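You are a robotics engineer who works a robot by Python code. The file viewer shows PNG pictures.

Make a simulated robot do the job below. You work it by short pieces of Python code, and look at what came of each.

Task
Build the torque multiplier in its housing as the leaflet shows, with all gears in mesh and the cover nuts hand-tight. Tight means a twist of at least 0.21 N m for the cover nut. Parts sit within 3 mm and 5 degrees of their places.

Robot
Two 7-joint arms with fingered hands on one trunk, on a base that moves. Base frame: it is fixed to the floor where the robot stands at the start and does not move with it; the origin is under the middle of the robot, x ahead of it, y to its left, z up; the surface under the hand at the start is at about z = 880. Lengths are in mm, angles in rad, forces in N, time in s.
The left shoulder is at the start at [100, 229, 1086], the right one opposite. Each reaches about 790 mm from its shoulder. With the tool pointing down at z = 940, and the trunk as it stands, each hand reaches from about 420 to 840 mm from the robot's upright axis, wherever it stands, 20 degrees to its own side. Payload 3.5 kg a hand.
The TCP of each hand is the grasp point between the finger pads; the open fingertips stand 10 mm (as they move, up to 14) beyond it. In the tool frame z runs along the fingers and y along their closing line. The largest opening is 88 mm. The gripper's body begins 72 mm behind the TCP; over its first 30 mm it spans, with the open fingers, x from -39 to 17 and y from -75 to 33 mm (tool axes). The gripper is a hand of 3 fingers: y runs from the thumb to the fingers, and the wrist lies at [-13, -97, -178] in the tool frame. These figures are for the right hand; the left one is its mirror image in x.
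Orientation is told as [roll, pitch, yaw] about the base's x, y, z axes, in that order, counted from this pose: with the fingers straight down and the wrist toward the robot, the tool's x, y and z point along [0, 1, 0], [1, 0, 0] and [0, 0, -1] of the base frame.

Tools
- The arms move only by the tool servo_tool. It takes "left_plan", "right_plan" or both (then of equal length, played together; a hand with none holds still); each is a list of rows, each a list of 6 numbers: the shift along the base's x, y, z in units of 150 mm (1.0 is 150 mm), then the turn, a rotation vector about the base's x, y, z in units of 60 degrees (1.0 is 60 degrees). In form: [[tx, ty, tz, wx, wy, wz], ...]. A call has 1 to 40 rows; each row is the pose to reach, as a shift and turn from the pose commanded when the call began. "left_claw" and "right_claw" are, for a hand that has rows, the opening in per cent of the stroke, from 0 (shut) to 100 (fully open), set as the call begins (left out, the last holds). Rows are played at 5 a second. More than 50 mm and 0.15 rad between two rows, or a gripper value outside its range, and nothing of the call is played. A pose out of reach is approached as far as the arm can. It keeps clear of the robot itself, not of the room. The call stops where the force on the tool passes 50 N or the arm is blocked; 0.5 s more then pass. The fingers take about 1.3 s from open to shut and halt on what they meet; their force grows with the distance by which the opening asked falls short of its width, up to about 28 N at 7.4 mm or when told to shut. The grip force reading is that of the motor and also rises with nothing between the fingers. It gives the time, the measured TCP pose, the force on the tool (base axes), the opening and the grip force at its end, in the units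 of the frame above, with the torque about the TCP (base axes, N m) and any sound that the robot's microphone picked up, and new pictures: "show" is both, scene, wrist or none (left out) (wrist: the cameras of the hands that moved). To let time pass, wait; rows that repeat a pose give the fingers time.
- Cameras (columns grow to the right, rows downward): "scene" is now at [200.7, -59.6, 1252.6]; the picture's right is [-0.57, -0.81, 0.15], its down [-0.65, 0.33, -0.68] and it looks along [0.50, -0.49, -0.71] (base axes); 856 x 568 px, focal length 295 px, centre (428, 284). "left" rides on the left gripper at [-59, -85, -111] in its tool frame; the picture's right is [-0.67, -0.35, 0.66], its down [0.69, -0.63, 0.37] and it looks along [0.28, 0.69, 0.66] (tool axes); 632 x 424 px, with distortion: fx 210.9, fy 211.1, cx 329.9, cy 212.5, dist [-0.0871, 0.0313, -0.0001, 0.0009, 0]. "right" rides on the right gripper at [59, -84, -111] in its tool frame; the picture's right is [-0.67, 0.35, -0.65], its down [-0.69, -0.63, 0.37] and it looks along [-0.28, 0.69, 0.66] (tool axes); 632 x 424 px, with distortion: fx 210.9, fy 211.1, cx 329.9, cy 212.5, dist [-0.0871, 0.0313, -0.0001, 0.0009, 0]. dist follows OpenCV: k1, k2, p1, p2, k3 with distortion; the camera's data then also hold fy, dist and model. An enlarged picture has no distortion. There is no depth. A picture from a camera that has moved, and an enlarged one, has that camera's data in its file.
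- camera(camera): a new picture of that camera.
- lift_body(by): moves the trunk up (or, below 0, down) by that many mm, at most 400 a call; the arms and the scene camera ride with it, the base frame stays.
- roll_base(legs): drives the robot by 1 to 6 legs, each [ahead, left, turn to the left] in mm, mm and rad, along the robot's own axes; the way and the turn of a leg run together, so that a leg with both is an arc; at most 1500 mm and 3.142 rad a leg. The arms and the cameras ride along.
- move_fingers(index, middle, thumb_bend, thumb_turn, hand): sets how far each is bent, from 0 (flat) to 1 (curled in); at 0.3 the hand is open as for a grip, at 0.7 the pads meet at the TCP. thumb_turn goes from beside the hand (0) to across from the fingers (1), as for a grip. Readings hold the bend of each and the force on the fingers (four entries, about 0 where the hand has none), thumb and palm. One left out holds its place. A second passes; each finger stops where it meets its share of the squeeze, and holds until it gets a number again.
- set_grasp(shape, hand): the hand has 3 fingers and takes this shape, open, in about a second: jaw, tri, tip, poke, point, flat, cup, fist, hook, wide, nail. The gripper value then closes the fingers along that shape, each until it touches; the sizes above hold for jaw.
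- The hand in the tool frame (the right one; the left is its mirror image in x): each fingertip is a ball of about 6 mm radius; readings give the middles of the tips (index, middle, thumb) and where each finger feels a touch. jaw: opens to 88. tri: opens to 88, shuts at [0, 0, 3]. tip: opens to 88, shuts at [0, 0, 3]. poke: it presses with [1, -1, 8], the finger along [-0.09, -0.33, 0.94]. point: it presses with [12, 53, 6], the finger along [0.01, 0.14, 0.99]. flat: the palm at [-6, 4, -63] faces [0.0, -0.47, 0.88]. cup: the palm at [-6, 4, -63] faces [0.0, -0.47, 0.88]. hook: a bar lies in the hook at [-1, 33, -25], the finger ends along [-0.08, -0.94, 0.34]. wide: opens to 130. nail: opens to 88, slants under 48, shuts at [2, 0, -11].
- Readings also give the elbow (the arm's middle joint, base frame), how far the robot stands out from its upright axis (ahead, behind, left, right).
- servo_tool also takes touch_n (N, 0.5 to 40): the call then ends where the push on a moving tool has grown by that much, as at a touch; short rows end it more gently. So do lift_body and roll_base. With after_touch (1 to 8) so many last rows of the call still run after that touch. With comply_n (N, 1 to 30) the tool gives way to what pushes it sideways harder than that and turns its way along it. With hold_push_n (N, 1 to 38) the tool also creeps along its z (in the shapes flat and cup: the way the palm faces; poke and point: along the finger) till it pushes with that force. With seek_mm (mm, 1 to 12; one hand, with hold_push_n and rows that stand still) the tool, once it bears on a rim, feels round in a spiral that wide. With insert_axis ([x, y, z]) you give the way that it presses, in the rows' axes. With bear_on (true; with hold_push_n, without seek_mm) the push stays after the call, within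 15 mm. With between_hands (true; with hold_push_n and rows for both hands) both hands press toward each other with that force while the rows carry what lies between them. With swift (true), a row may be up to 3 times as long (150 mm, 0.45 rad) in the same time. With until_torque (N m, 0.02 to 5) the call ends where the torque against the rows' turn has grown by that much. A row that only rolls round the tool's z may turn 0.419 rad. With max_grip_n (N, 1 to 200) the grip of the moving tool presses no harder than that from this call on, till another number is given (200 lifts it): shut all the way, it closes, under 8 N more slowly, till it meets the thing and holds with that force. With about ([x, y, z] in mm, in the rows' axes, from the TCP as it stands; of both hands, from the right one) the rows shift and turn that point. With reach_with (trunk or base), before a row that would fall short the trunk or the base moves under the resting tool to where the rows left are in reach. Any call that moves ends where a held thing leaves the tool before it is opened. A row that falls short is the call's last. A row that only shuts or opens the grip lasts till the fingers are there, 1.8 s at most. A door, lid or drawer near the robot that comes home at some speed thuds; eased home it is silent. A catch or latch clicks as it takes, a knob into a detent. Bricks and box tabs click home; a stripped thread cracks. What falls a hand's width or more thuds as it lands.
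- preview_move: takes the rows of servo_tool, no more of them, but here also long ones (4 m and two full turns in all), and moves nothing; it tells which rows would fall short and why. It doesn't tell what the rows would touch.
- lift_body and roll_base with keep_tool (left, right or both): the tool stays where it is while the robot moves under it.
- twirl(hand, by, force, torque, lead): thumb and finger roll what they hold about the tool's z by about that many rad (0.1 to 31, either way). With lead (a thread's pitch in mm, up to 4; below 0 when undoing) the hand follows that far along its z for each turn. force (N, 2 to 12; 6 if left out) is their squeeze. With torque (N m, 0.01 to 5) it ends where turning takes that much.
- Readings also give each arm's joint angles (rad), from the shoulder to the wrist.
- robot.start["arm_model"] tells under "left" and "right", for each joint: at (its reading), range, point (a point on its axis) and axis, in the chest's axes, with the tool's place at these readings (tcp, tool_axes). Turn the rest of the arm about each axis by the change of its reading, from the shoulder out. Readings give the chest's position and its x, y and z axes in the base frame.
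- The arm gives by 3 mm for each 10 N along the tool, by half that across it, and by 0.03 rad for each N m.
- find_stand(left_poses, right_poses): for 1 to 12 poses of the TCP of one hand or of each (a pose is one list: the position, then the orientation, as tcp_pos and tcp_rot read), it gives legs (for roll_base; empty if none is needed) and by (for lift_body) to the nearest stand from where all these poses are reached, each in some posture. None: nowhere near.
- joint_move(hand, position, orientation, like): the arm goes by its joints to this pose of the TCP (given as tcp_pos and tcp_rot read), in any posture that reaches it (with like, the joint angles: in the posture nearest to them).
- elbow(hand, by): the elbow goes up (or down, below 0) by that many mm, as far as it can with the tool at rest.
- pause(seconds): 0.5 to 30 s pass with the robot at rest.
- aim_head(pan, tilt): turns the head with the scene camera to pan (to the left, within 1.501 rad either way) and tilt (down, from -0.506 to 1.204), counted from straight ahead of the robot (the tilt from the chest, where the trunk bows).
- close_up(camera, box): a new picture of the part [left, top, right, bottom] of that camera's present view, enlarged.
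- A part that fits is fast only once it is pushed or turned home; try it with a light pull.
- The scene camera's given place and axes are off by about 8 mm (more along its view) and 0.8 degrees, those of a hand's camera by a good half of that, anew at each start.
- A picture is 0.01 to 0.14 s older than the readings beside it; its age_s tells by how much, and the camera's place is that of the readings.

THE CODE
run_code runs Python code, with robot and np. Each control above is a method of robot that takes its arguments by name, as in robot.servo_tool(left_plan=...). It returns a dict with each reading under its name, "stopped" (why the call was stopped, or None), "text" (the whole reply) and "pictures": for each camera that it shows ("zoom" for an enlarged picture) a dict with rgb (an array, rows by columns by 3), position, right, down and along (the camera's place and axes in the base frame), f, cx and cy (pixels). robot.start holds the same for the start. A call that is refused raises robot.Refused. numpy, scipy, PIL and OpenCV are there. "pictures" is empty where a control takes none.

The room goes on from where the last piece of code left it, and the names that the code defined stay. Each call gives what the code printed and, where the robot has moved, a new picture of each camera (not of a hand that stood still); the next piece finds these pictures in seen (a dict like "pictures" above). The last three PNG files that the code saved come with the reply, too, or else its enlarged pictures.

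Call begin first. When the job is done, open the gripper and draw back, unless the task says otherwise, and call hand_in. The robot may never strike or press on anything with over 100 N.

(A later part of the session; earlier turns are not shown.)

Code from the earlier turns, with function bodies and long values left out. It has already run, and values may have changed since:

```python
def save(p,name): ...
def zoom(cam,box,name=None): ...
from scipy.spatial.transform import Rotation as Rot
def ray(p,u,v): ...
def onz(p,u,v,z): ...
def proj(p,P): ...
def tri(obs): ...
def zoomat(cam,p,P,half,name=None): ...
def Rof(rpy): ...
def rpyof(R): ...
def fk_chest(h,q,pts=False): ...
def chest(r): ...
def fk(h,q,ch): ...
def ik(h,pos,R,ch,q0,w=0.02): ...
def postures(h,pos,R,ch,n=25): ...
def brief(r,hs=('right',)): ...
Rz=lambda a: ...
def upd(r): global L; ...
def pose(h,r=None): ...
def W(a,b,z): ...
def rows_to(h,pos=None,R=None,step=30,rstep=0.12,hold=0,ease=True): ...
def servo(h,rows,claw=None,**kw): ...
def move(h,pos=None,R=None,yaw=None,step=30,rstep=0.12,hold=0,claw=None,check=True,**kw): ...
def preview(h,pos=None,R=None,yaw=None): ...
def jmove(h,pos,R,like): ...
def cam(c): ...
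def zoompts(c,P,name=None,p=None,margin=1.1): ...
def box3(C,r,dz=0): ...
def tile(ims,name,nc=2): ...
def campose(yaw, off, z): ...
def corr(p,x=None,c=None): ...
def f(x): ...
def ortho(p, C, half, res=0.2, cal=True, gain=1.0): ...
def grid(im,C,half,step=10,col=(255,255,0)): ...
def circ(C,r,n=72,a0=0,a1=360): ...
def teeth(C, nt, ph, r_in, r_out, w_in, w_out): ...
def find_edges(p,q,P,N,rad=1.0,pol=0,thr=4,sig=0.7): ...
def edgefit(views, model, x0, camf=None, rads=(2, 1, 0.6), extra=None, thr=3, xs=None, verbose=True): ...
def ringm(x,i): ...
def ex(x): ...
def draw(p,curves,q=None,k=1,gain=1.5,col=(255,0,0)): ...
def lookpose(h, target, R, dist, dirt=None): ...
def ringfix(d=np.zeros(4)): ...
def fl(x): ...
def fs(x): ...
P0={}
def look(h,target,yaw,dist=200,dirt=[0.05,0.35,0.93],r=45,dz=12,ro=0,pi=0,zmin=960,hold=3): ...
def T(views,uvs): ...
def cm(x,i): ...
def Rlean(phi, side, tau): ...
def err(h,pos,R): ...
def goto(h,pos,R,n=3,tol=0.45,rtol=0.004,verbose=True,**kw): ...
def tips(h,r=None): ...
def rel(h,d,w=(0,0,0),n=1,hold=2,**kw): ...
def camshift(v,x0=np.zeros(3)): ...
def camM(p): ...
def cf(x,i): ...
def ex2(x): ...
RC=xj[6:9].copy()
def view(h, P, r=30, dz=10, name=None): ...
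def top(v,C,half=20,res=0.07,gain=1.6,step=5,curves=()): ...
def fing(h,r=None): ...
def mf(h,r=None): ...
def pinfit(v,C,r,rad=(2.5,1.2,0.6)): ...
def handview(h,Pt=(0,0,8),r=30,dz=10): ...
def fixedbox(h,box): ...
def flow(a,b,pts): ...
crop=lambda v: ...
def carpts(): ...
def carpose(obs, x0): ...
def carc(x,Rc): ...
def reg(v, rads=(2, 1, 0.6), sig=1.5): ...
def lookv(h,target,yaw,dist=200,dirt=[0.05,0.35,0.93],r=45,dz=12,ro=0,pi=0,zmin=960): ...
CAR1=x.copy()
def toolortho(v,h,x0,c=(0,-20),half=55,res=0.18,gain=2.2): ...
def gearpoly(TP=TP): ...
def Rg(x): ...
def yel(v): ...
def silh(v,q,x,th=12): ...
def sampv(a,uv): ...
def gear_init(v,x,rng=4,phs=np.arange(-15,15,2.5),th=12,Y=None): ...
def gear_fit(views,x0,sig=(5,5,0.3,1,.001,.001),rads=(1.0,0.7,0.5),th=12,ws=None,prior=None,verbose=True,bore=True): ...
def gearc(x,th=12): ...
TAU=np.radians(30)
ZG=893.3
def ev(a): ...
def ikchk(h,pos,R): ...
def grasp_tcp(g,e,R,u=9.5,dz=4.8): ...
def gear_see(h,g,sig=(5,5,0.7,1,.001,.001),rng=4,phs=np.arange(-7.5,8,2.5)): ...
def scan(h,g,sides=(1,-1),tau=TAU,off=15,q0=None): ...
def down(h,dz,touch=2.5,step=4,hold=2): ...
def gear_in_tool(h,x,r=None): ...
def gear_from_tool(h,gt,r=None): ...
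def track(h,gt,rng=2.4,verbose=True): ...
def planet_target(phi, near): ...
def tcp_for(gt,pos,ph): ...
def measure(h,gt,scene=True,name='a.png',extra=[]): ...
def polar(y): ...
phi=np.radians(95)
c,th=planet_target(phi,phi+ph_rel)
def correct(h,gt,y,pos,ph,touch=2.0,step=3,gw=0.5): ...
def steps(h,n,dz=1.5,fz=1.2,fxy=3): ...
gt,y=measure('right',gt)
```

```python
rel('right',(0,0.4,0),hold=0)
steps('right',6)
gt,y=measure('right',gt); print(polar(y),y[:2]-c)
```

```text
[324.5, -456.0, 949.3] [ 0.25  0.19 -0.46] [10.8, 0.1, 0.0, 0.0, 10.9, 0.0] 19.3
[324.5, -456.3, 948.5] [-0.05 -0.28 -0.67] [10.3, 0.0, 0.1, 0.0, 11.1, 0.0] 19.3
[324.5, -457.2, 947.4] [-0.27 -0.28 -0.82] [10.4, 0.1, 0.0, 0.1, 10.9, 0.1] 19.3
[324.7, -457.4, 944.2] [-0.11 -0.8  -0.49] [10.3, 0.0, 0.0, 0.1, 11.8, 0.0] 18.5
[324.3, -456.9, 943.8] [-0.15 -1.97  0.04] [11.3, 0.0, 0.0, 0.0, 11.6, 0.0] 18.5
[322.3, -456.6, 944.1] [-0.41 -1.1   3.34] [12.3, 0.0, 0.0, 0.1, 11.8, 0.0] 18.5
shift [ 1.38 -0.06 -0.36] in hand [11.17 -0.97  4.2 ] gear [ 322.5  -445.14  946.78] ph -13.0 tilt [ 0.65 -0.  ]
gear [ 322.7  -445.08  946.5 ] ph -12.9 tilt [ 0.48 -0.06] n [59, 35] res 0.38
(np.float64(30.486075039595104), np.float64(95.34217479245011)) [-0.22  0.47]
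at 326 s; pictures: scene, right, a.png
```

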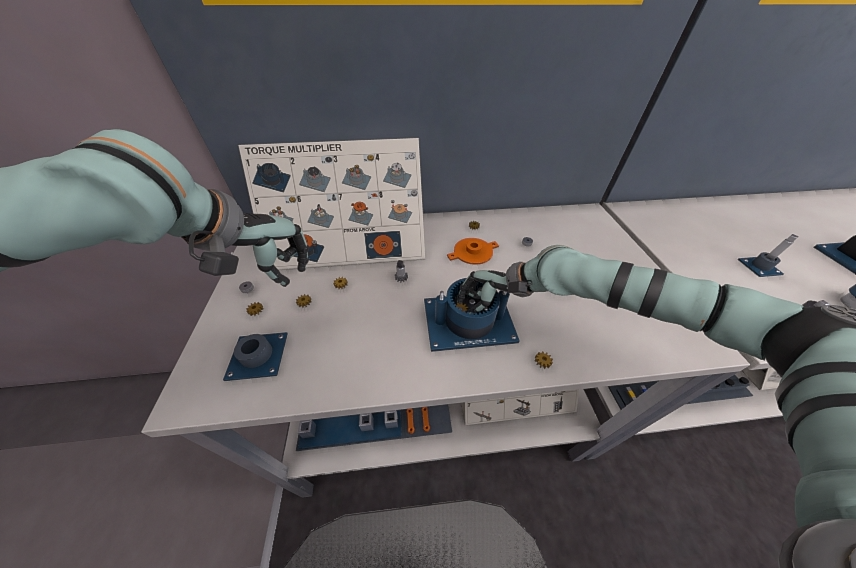

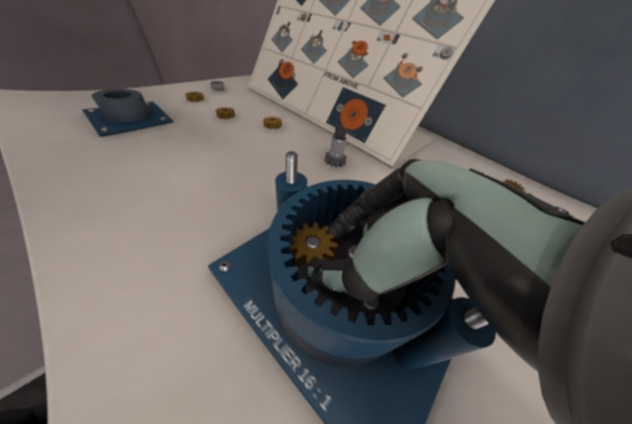

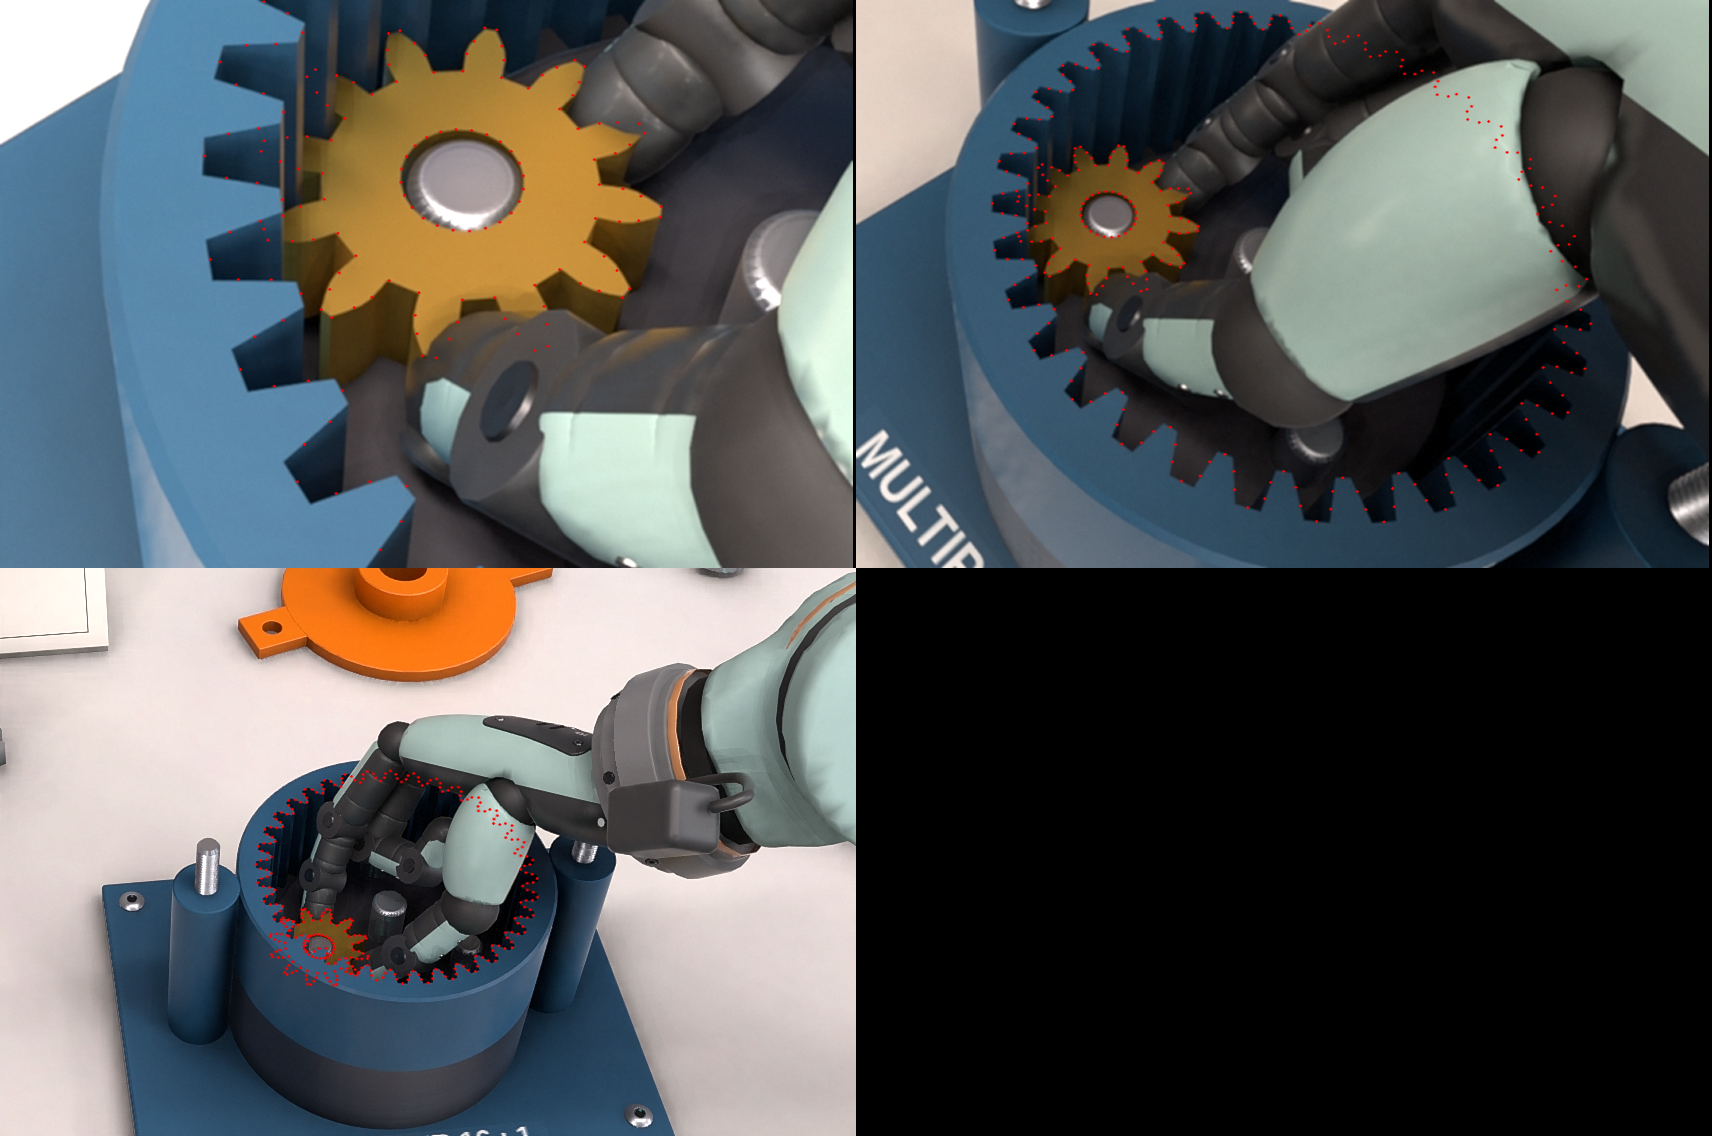

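```python
def release_gear(h,phi,op=31):
    r=rel(h,(0,0,0.8),hold=0); r=servo(h,[[0]*6]*5,claw=op); print(mf(h)); fing(h)
    r=rel(h,-3*ev(phi)+[0,0,5],n=3,hold=2); print(mf(h),r[h+'_finger forces'])
    r=rel(h,-2*ev(phi)+[0,0,12],n=3,hold=2); print(mf(h),r[h+'_finger forces'])
    r=rel(h,(0,0,60),n=6,hold=2)
release_gear('right',phi)
def stage_look(h,ztop,phis,scene=True,x0=None,zc=None):
    vw=reg(view(h,RC-[0,0,8],54,8)); vs=[vw]+([reg(view('scene',RC,56,10))] if scene else []); ys=[]
    for ph in phis:
        c,th=planet_target(np.radians(ph),0); y,sc=gear_init(vw,np.r_[c,ztop,th,0,0],2,np.arange(-12.5,13,2.5)); y=gear_fit(vs,y,sig=(2,2,1,1,.03,.03)); ys.append(y)
        print('   polar',np.array(polar(y)),'mesh err %.1f'%np.degrees(y[3]-planet_target(np.radians(polar(y)[1]),y[3])[1]),'score %.2f'%sc)
    return ys,vs
ys,vs=stage_look('right',945.8,[95])
tile([draw(w,sum([gearc(y) for y in ys],[])+carc(CAR1,Rz(CAR1[5]))[1:],None,k,1.4) for w,k in zip(vs,(1.35,1))],'a.png')
```

```text
[-0.28 -1.    2.05]
 w 23.6 tips [[0.2, 16.3, 2.7], [-7.1, -3.1, -45.9], [-0.3, -17.2, 2.3]] ff [4.5, 0.0, 0.0, 0.0, 4.0, 0.0]
[ 0.23  0.18 -0.38] [0.0, 0.0, 0.0, 0.0, 0.1, 0.0]
[0.   0.22 0.03] [0.2, 0.1, 0.1, 0.0, 0.0, 0.1]
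gear [ 323.12 -445.17  946.24] ph -12.6 tilt [ 0.14 -0.24] n [55, 41] res 0.26
   polar [30.41 94.18] mesh err -1.8 score 0.51
at 333 s; pictures: scene, right, a.png
```

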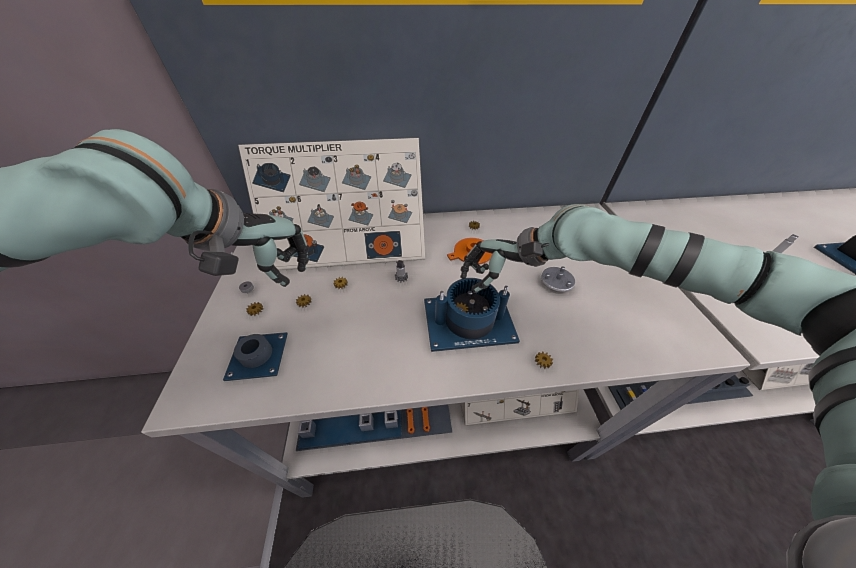

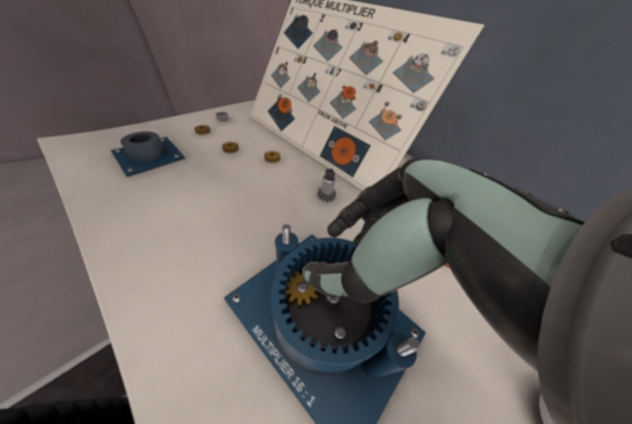

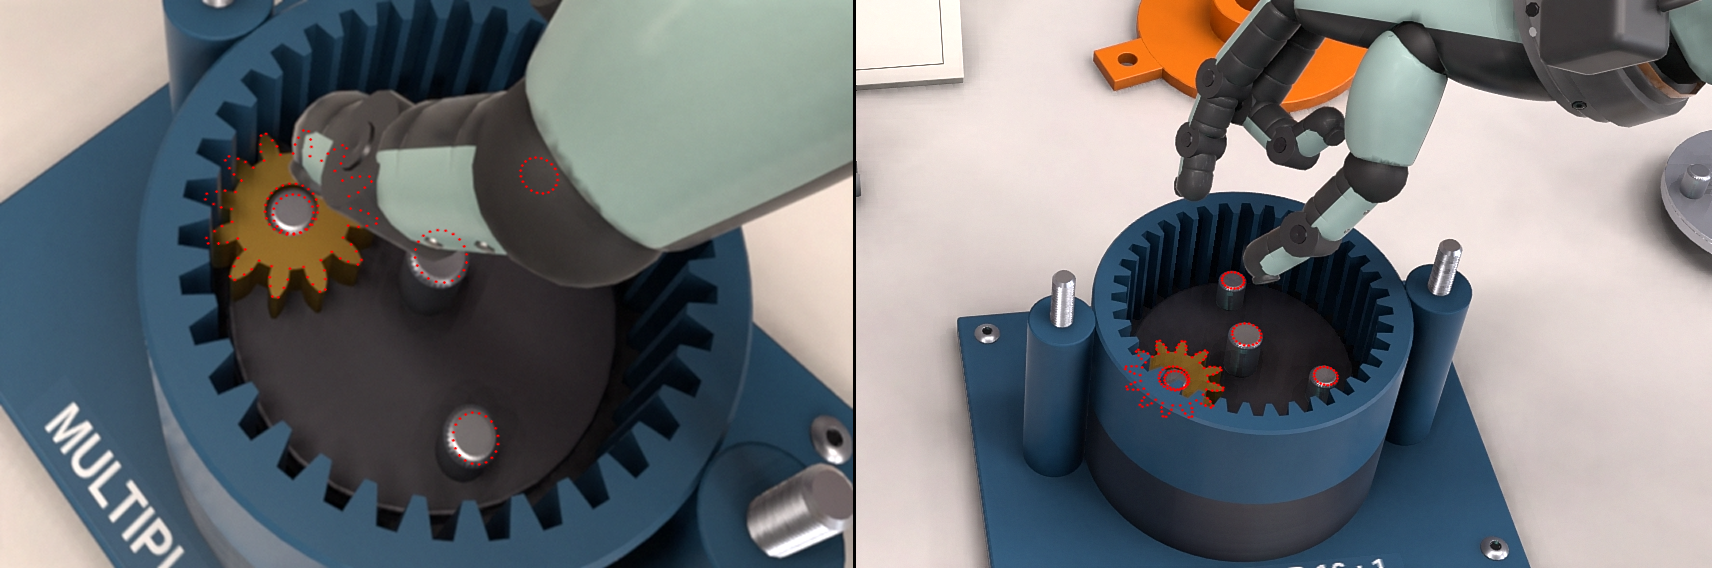

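```python
def locate(n):
    v=view('scene',P0[n]-[0,0,6],26,8); y,sc=gear_init(v,np.r_[P0[n][:2],ZG,0,0,0],rng=6); y=gear_fit([v],y,sig=(5,5,.3,1,.001,.001)); print(n,'score %.2f'%sc); return y,v
r=move('right',[290,-520,1060],Rof([0,0,np.radians(30)]))
g,v=locate('g6'); save(draw(v,gearc(g)),'a.png'); scan('right',g,sides=(1,))
```

```text
gear [ 171.47 -555.09  893.3 ] ph -0.1 tilt [-0. -0.] n [89] res 0.18
g6 score 0.93
side 1 k -6 e -165 [ 1.64  0.78 -2.08  1.82  1.93 -1.91  2.8 ] m 0.20 elbow [  96. -589. 1255.]
side 1 k -5 e -135 [ 1.35  0.95 -1.78  2.09  1.5  -2.17  2.59] m 0.41 elbow [  41. -635. 1200.]
side 1 k -4 e -105 [ 0.29  0.8  -0.65  2.27  0.67 -2.07  1.29] m 0.24 elbow [-136. -599. 1005.]
side 1 k -3 e -75 [ 0.06  0.94 -0.45  2.34  0.6  -1.39  0.53] m 0.18 elbow [-206. -612. 1028.]
side 1 k -2 e -45 [ 0.02  1.22 -0.41  2.24  0.96 -0.78 -0.23] m 0.27 elbow [-229. -649. 1100.]
side 1 k -1 e -15 [ 0.    1.08 -0.2   2.02  1.85 -1.09 -1.26] m 0.49 elbow [-226. -634. 1068.]
side 1 k 0 e 15 [ 0.2   0.97 -0.18  1.76  2.28 -1.71 -1.57] m 0.58 elbow [-174. -632. 1046.]
side 1 k 1 e 45 [ 0.54  1.06 -0.58  1.51  2.61 -2.02 -1.88] m 0.25 elbow [-106. -658. 1092.]
at 334 s; pictures: scene, right, a.png
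```

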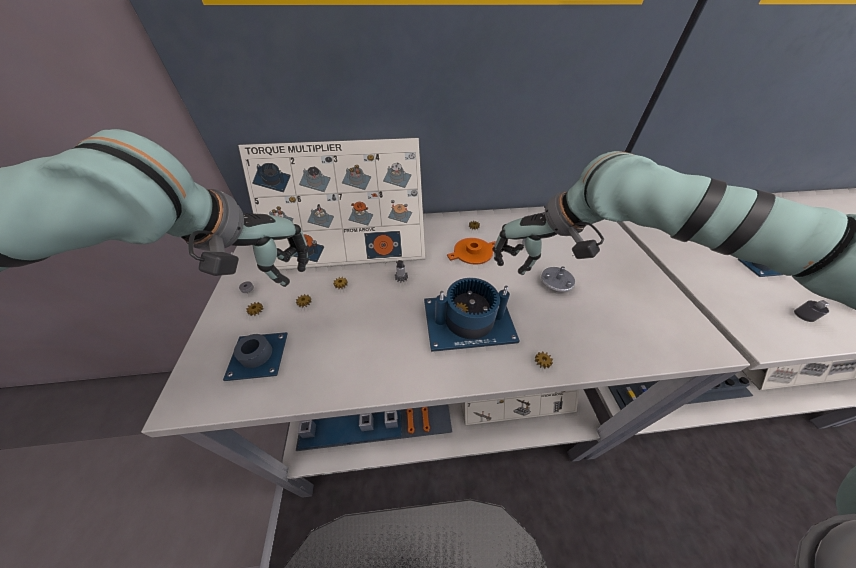

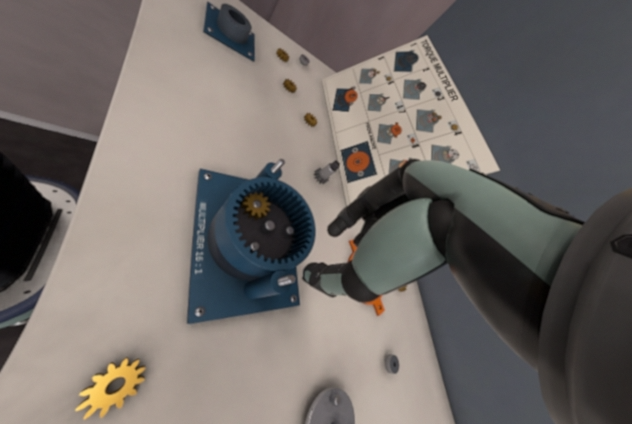

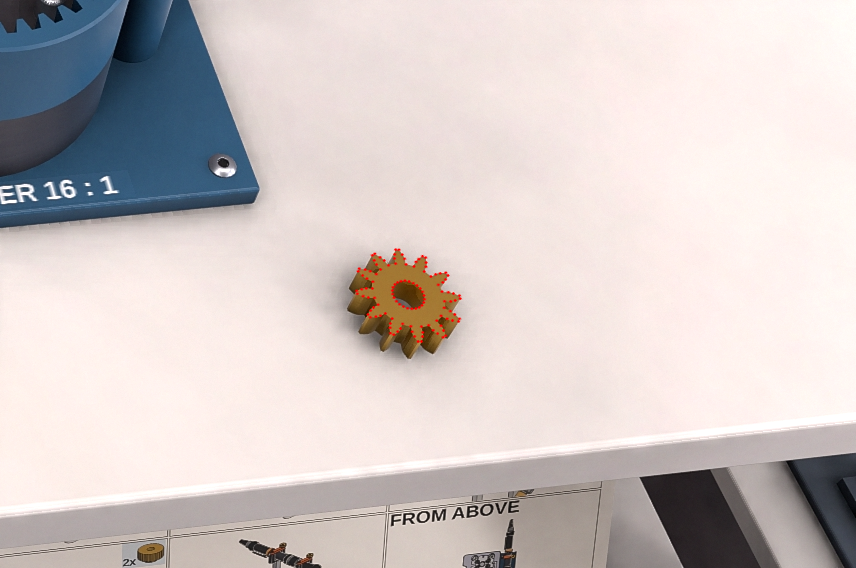

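```python
def approach(h,g,e,side,tau=TAU,zs=150):
    Rp=Rlean(e,side,tau); t=grasp_tcp(g,e,Rp); pv=preview(h,t+[0,0,zs],Rp); assert pv.startswith('every'),pv
    r=move(h,t+[0,0,zs],Rp,hold=1,claw=42,step=25,rstep=0.1); r=move(h,t+[0,0,70],Rp,step=15,hold=2)
    r=down(h,pose(h)[0][2]-t[2]-20); assert not r['stopped'],r['stopped']; print(r[h+'_joint angles'])
    v=view(h,g[:3]-[0,0,6],26,8); y,sc=gear_init(v,np.array(g,float),5,np.arange(-7.5,8,2.5)); print('score',sc); assert sc>0.45
    y=gear_fit([v],y,sig=(5,5,.7,1,.001,.001)); return y,Rp,v
def pick(h,y,e,Rp,force=10):
    t=grasp_tcp(y,e,Rp); d=t-pose(h)[0]; print(d)
    r=rel(h,(d[0],d[1],-6),n=2,touch_n=2.5); r=down(h,-d[2]-6+4,touch=1.5,step=2); print(r[h+'_tcp_pos'],bool(r['stopped']))
    r=rel(h,(0,0,0.8)); y1,v1=gear_see(h,y); d=grasp_tcp(y1,e,Rp)-pose(h)[0]; print('left to go',d); assert abs(d[2])<2.5
    if np.hypot(d[0],d[1])>1.0: r=rel(h,(d[0],d[1],0)); y1,v1=gear_see(h,y); print('left to go',grasp_tcp(y1,e,Rp)-pose(h)[0])
    r=servo(h,[[0]*6]*7,claw=0,max_grip_n=force); fing(h)
    y2,v2=gear_see(h,y1,sig=(3,3,1,1,.1,.1)); gt=gear_in_tool(h,y2)
    assert 16<r[h+'_gripper_width']<23,r[h+'_gripper_width']
    r=rel(h,(0,0,15),n=5,hold=3); gt,y,v=track(h,gt); print(gt[0]); fing(h)
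    tile([draw(v2,gearc(y2),None,1.35,1.2),draw(v,gearc(y),None,1.35,1.2)],'a.png'); return gt,y
e=g[3]+np.radians(15); y,Rp,v=approach('right',g,e,+1); save(draw(v,gearc(y)),'a.png')
e=y[3]+np.radians(15); gt,y=pick('right',y,e,Rp)
```

```text
[0.403, 1.353, -0.641, 1.833, 2.464, -1.246, -1.847]
score 0.832759384401914
gear [ 168.58 -555.49  891.74] ph -0.2 tilt [-0.01  0.  ] n [81] res 0.41
[ -0.12  -1.64 -19.79]
[160.2, -558.7, 890.7] True
score 0.61 gear [ 170.25 -554.27  892.09] ph -0.2 tilt [-0.    0.01] n [69] res 0.37
left to go [ 0.36  0.08 -2.25]
 w 22.1 tips [[0.3, 15.6, 2.8], [-7.0, -2.9, -46.8], [0.0, -18.5, 2.3]] ff [4.5, 0.0, 0.0, 0.1, 4.9, 0.0]
score 0.56 gear [ 170.77 -553.6   891.89] ph -0.3 tilt [0.41 0.38] n [49] res 0.24
gear [ 171.07 -554.66  904.17] ph -0.3 tilt [-0.12  4.17] n [52] res 0.27
[-10.32   0.49   6.51]
 w 22.1 tips [[0.3, 15.6, 2.8], [-7.0, -2.9, -46.8], [0.0, -18.5, 2.3]] ff [4.7, 0.0, 0.1, 0.1, 4.7, 0.1]
at 351 s; pictures: scene, right, a.png
```

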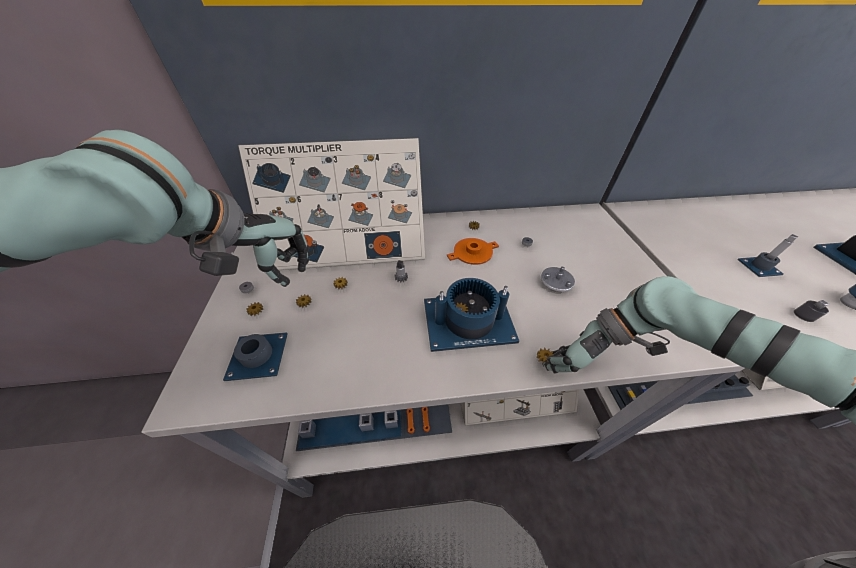

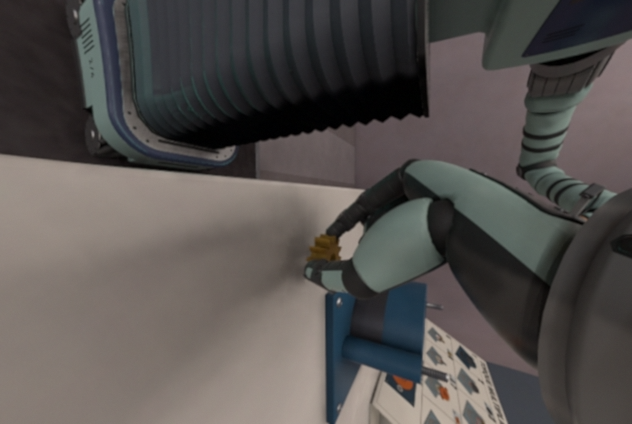

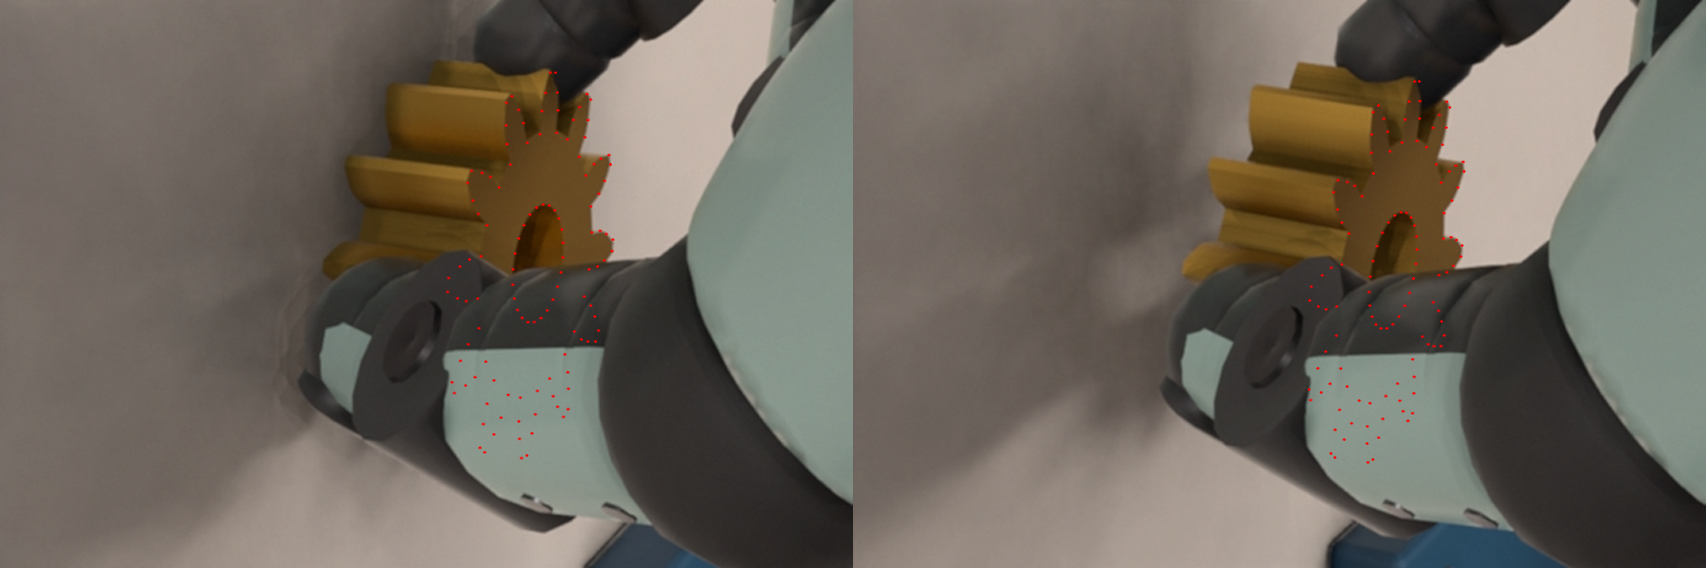

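```python
r=down('right',18,touch=1.2,step=2); print(r['right_tcp_pos'],r['stopped'],mf('right'))
r=servo('right',[[0]*6]*5,claw=42); fing('right')
y1,v1=gear_see('right',np.r_[y[:2],892.5,y[3],0,0]); print(grasp_tcp(y1,e,Rp)-pose('right')[0])
steps('right',4,dz=0.7,fz=1.0)
y1,v1=gear_see('right',y1); print(grasp_tcp(y1,e,Rp)-pose('right')[0])
save(draw(v1,gearc(y1)+[tips('right')],None,1.35,1.3),'a.png')
```

```text
[160.2, -559.0, 891.2] stopped in row 9 (right hand): the force on the tool changed by as much as was asked; the commanded pose now lies on the row's line, as far along as the tool got [ 0.5  0.  -1. ]
 w 37.9 tips [[-0.4, 24.5, 3.2], [-6.6, -3.6, -39.9], [0.0, -24.7, 1.7]] ff [0.0, 0.1, 0.0, 0.0, 0.1, 0.0]
score 0.71 gear [ 171.31 -555.28  891.72] ph -0.1 tilt [0.   0.01] n [70] res 0.35
[ 0.81  0.97 -2.32]
[159.2, -559.2, 890.8] [ 0.1  -0.06  0.42] [0.1, 0.0, 0.0, 0.1, 0.0, 0.0] 37.9
[159.2, -559.2, 890.8] [-0.06  0.1   0.01] [0.0, 0.0, 0.0, 0.0, 0.0, 0.1] 37.9
[159.0, -559.0, 891.0] [-0.4  -0.36  2.43] [2.2, 0.0, 0.1, 0.0, 1.3, 0.1] 33.7
score 0.65 gear [ 170.57 -555.28  891.9 ] ph -0.1 tilt [0.01 0.01] n [67] res 0.33
[ 1.18  0.97 -1.74]
at 358 s; pictures: scene, right, a.png
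```

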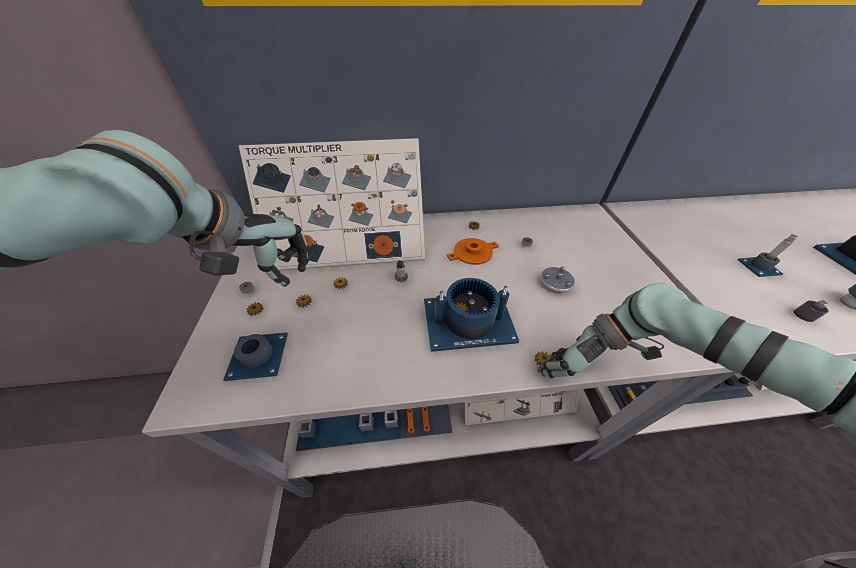

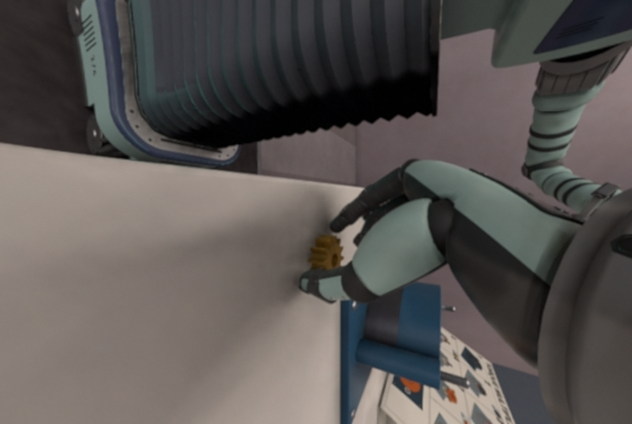

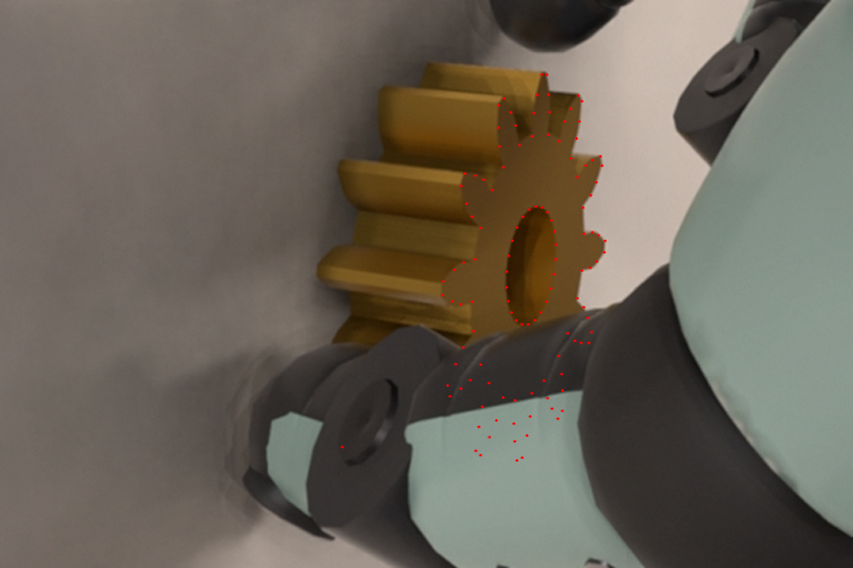

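```python
r=rel('right',(1.0,0.9,0.9),hold=2); print(mf('right'))
r=servo('right',[[0]*6]*8,claw=0,max_grip_n=11); fing('right'); print(r['right_gripper_force'],mf('right'),r.get('right_touch'))
y2,v2=gear_see('right',y1,sig=(3,3,1,1,.1,.1)); gt=gear_in_tool('right',y2); print(gt[0])
r=rel('right',(0,0,15),n=5,hold=3); gt,y,v=track('right',gt); print(gt[0]); fing('right')
tile([draw(v2,gearc(y2),None,1.35,1.2),draw(v,gearc(y),None,1.35,1.2)],'a.png')
```

```text
[-0.03 -0.66  1.72]
 w 23.5 tips [[-0.5, 15.6, 2.8], [-6.8, -3.4, -46.4], [0.6, -16.9, 2.1]] ff [5.9, 0.1, 0.0, 0.0, 5.6, 0.1]
5.1 [-0.27  0.14  1.63] [[-0.5, 13.5, 4.6], None, [-0.2, -14.8, 3.2]]
score 0.44 gear [ 171.86 -553.78  890.35] ph -1.0 tilt [-0.24  0.57] n [50] res 0.35
[-10.68   0.58   4.22]
gear [ 174.31 -553.99  905.05] ph -0.8 tilt [-2.15  4.86] n [52] res 0.36
[-10.58   0.94   5.53]
 w 22.6 tips [[-0.5, 15.6, 2.8], [-7.3, -2.4, -47.7], [0.6, -16.9, 2.1]] ff [4.4, 0.1, 0.0, 0.0, 4.8, 0.0]
at 363 s; pictures: scene, right, a.png
```

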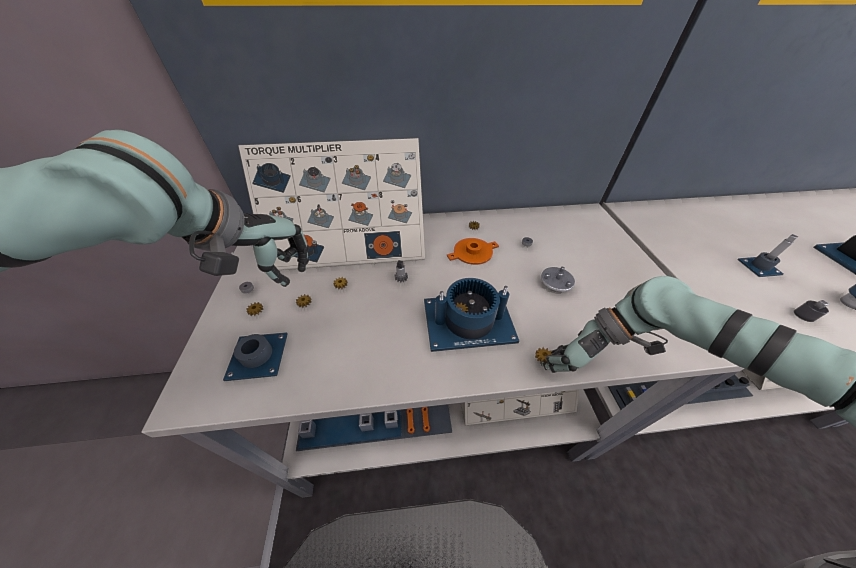

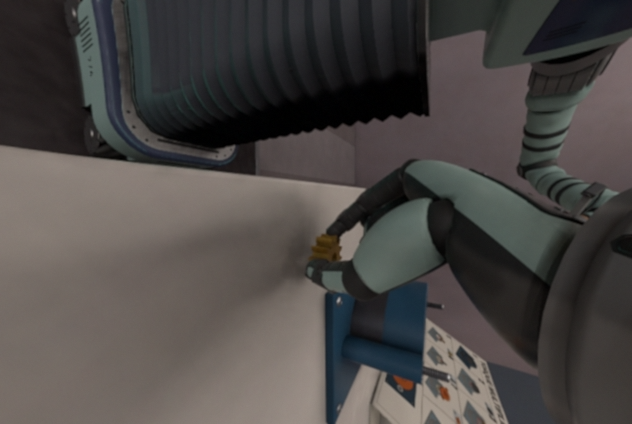

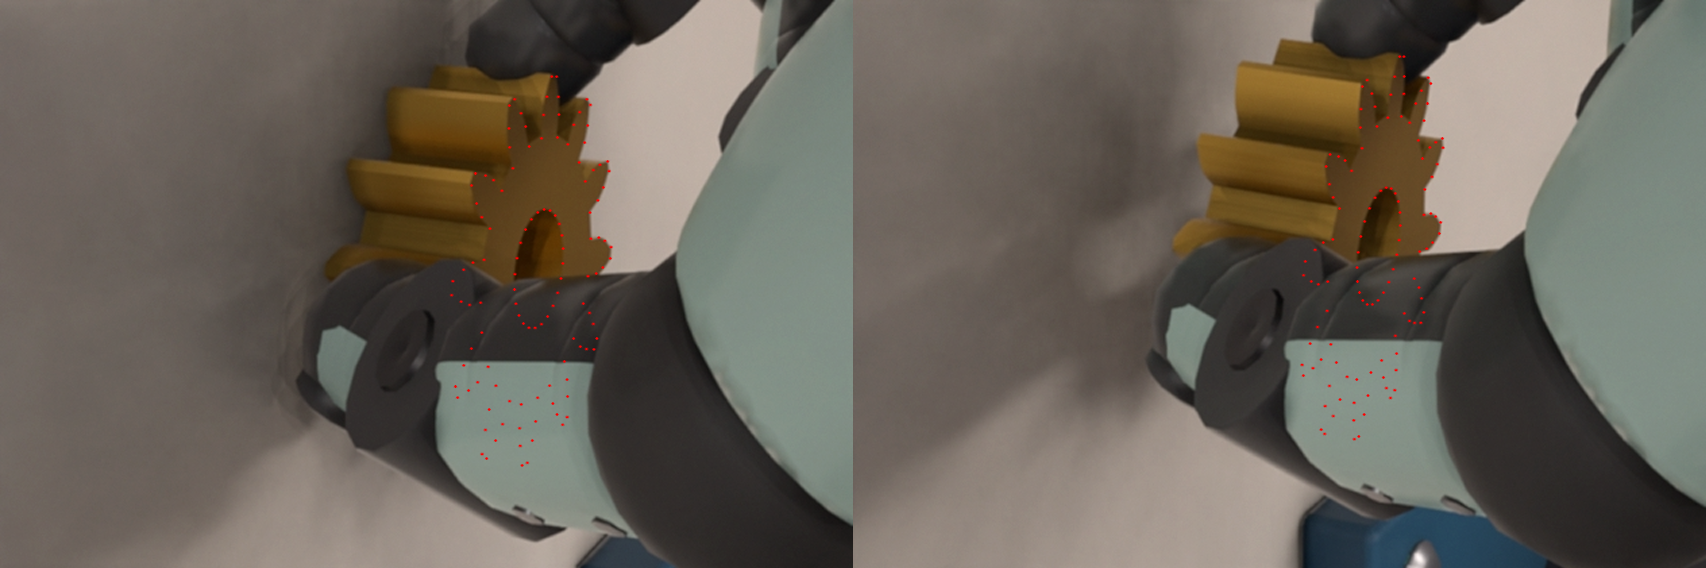

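```python
r=rel('right',(0,0,-10),n=4,hold=1)
for cl,mg in [(19,11),(12,11),(0,14)]:
    r=servo('right',[[0]*6]*6,claw=cl,max_grip_n=mg); print(cl,mg,r['right_gripper_force']); fing('right'); gt,y,v=track('right',gt); print(gt[0])
    if r['right_gripper_force']>8: break
print(r['text'][-600:])
save(draw(v,gearc(y),None,1.35,1.2),'a.png')
```

```text
19 11 5.2
 w 22.5 tips [[-0.5, 15.6, 2.8], [-7.3, -2.4, -47.7], [-0.5, -16.9, 2.0]] ff [4.3, 0.0, 0.0, 0.0, 4.4, 0.1]
gear [ 172.77 -553.13  896.07] ph 0.8 tilt [-3.06  4.7 ] n [52] res 0.25
[-11.08   1.08   5.67]
12 11 5.2
 w 22.0 tips [[-0.5, 15.6, 2.8], [-7.3, -2.4, -47.7], [-0.2, -17.1, 2.0]] ff [4.5, 0.0, 0.0, 0.0, 4.7, 0.0]
gear [ 172.59 -553.22  895.87] ph 0.1 tilt [-2.4   4.95] n [52] res 0.28
[-10.81   1.04   5.76]
0 14 5.7
 w 19.2 tips [[-0.5, 15.6, 2.8], [-6.8, -2.2, -48.7], [-0.5, -17.3, 3.3]] ff [6.0, 0.0, 0.0, 0.0, 6.3, 0.1]
gear [ 172.7  -553.73  895.4 ] ph -0.6 tilt [-0.55  5.4 ] n [46] res 0.28
[-10.53   0.42   6.14]
fingertips: [[-0.5, 15.6, 2.8], [-6.8, -2.2, -48.7], [-0.5, -17.3, 3.3]]
right_touch: [[-1.1, 12.4, 3.8], -, [-0.4, -13.1, 3.3]]
right_joint angles: [0.393, 1.312, -0.639, 1.799, 2.438, -1.257, -1.855]
right_elbow: [-166.3, -676.5, 1135.0]
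right joints allow a turn about the tool's z of: [4.887, -3.84]
trunk travel left (down, up): [-294.0, 161.0]
robot x, y, heading: [-91.7, -150.2, -0.368]
stands out: [487.0, 258.0, 527.0, 589.0]
chest position: [-95.1, -146.0, 1218.8]
chest axes: [[0.9283, -0.3646, -0.0723], [0.3656, 0.9308, 0.0006], [0.0671, -0.027, 0.9974]]
head pan, tilt: [-0.099, 0.749]
at 368 s; pictures: scene, right, a.png
```

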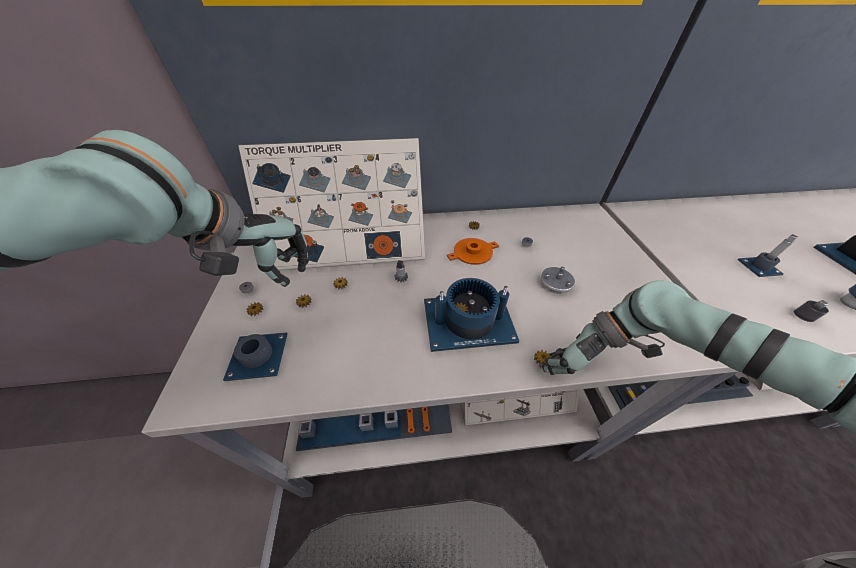

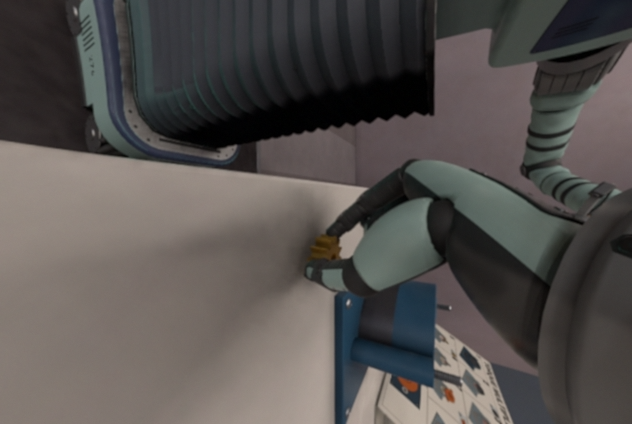

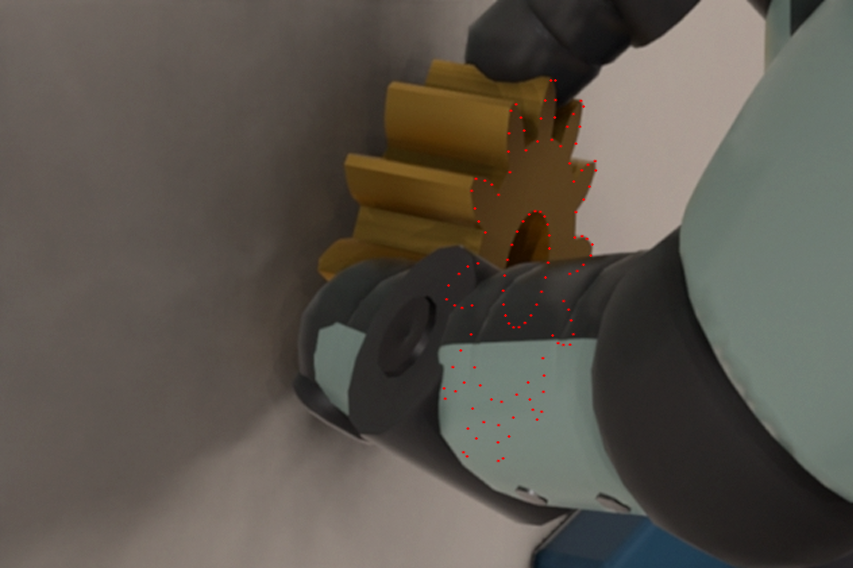

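```python
steps('right',6,dz=1.0,fz=0.8)
for mg in (20,26):
    r=servo('right',[[0]*6]*6,claw=0,max_grip_n=mg); print(mg,r['right_gripper_force']); fing('right'); gt,y,v=track('right',gt); print(gt[0])
    if r['right_gripper_force']>8: break
r=rel('right',(0,0,12),n=4,hold=3)
for i in range(2):
    gt,y,v=track('right',gt); print(gt[0]); fing('right'); upd(robot.pause(seconds=2))
save(draw(v,gearc(y),None,1.35,1.2),'a.png')
```

```text
[161.3, -557.2, 895.1] [-0.04 -0.46 -0.14] [5.9, 0.0, 0.0, 0.0, 6.3, 0.0] 19.2
[162.0, -557.3, 893.0] [-0.04 -0.02 -0.54] [6.1, 0.1, 0.0, 0.0, 6.4, 0.1] 19.2
[160.8, -557.9, 892.1] [ 0.    0.27 -0.38] [6.0, 0.0, 0.1, 0.0, 6.5, 0.0] 19.2
[160.9, -558.7, 891.5] [ 0.23 -0.01 -0.3 ] [6.4, 0.1, 0.0, 0.0, 6.6, 0.0] 19.5
[161.8, -557.2, 891.4] [-0.19 -0.37  1.42] [6.9, 0.0, 0.0, 0.1, 7.1, 0.1] 19.5
20 9.1
 w 18.7 tips [[-0.5, 15.6, 2.8], [-6.8, -2.2, -48.7], [0.0, -16.9, 3.2]] ff [10.1, 0.0, 0.0, 0.0, 11.5, 0.0]
gear [ 173.54 -553.05  892.24] ph -0.2 tilt [0.39 0.58] n [46] res 0.24
[-11.27   1.04   5.49]
gear [ 173.32 -554.24  900.94] ph -0.6 tilt [0.21 2.1 ] n [47] res 0.27
[-11.12   0.86   5.61]
 w 18.6 tips [[-0.5, 15.6, 2.8], [-6.8, -2.2, -48.7], [0.0, -16.9, 3.2]] ff [9.5, 0.0, 0.1, 0.0, 10.1, 0.0]
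gear [ 173.32 -554.24  900.86] ph -0.6 tilt [0.24 2.01] n [46] res 0.22
[-11.12   0.86   5.61]
 w 18.6 tips [[-0.5, 15.6, 2.8], [-6.8, -2.2, -48.7], [0.0, -16.9, 3.2]] ff [9.4, 0.0, 0.0, 0.0, 10.2, 0.0]
at 380 s; pictures: scene, right, a.png
```

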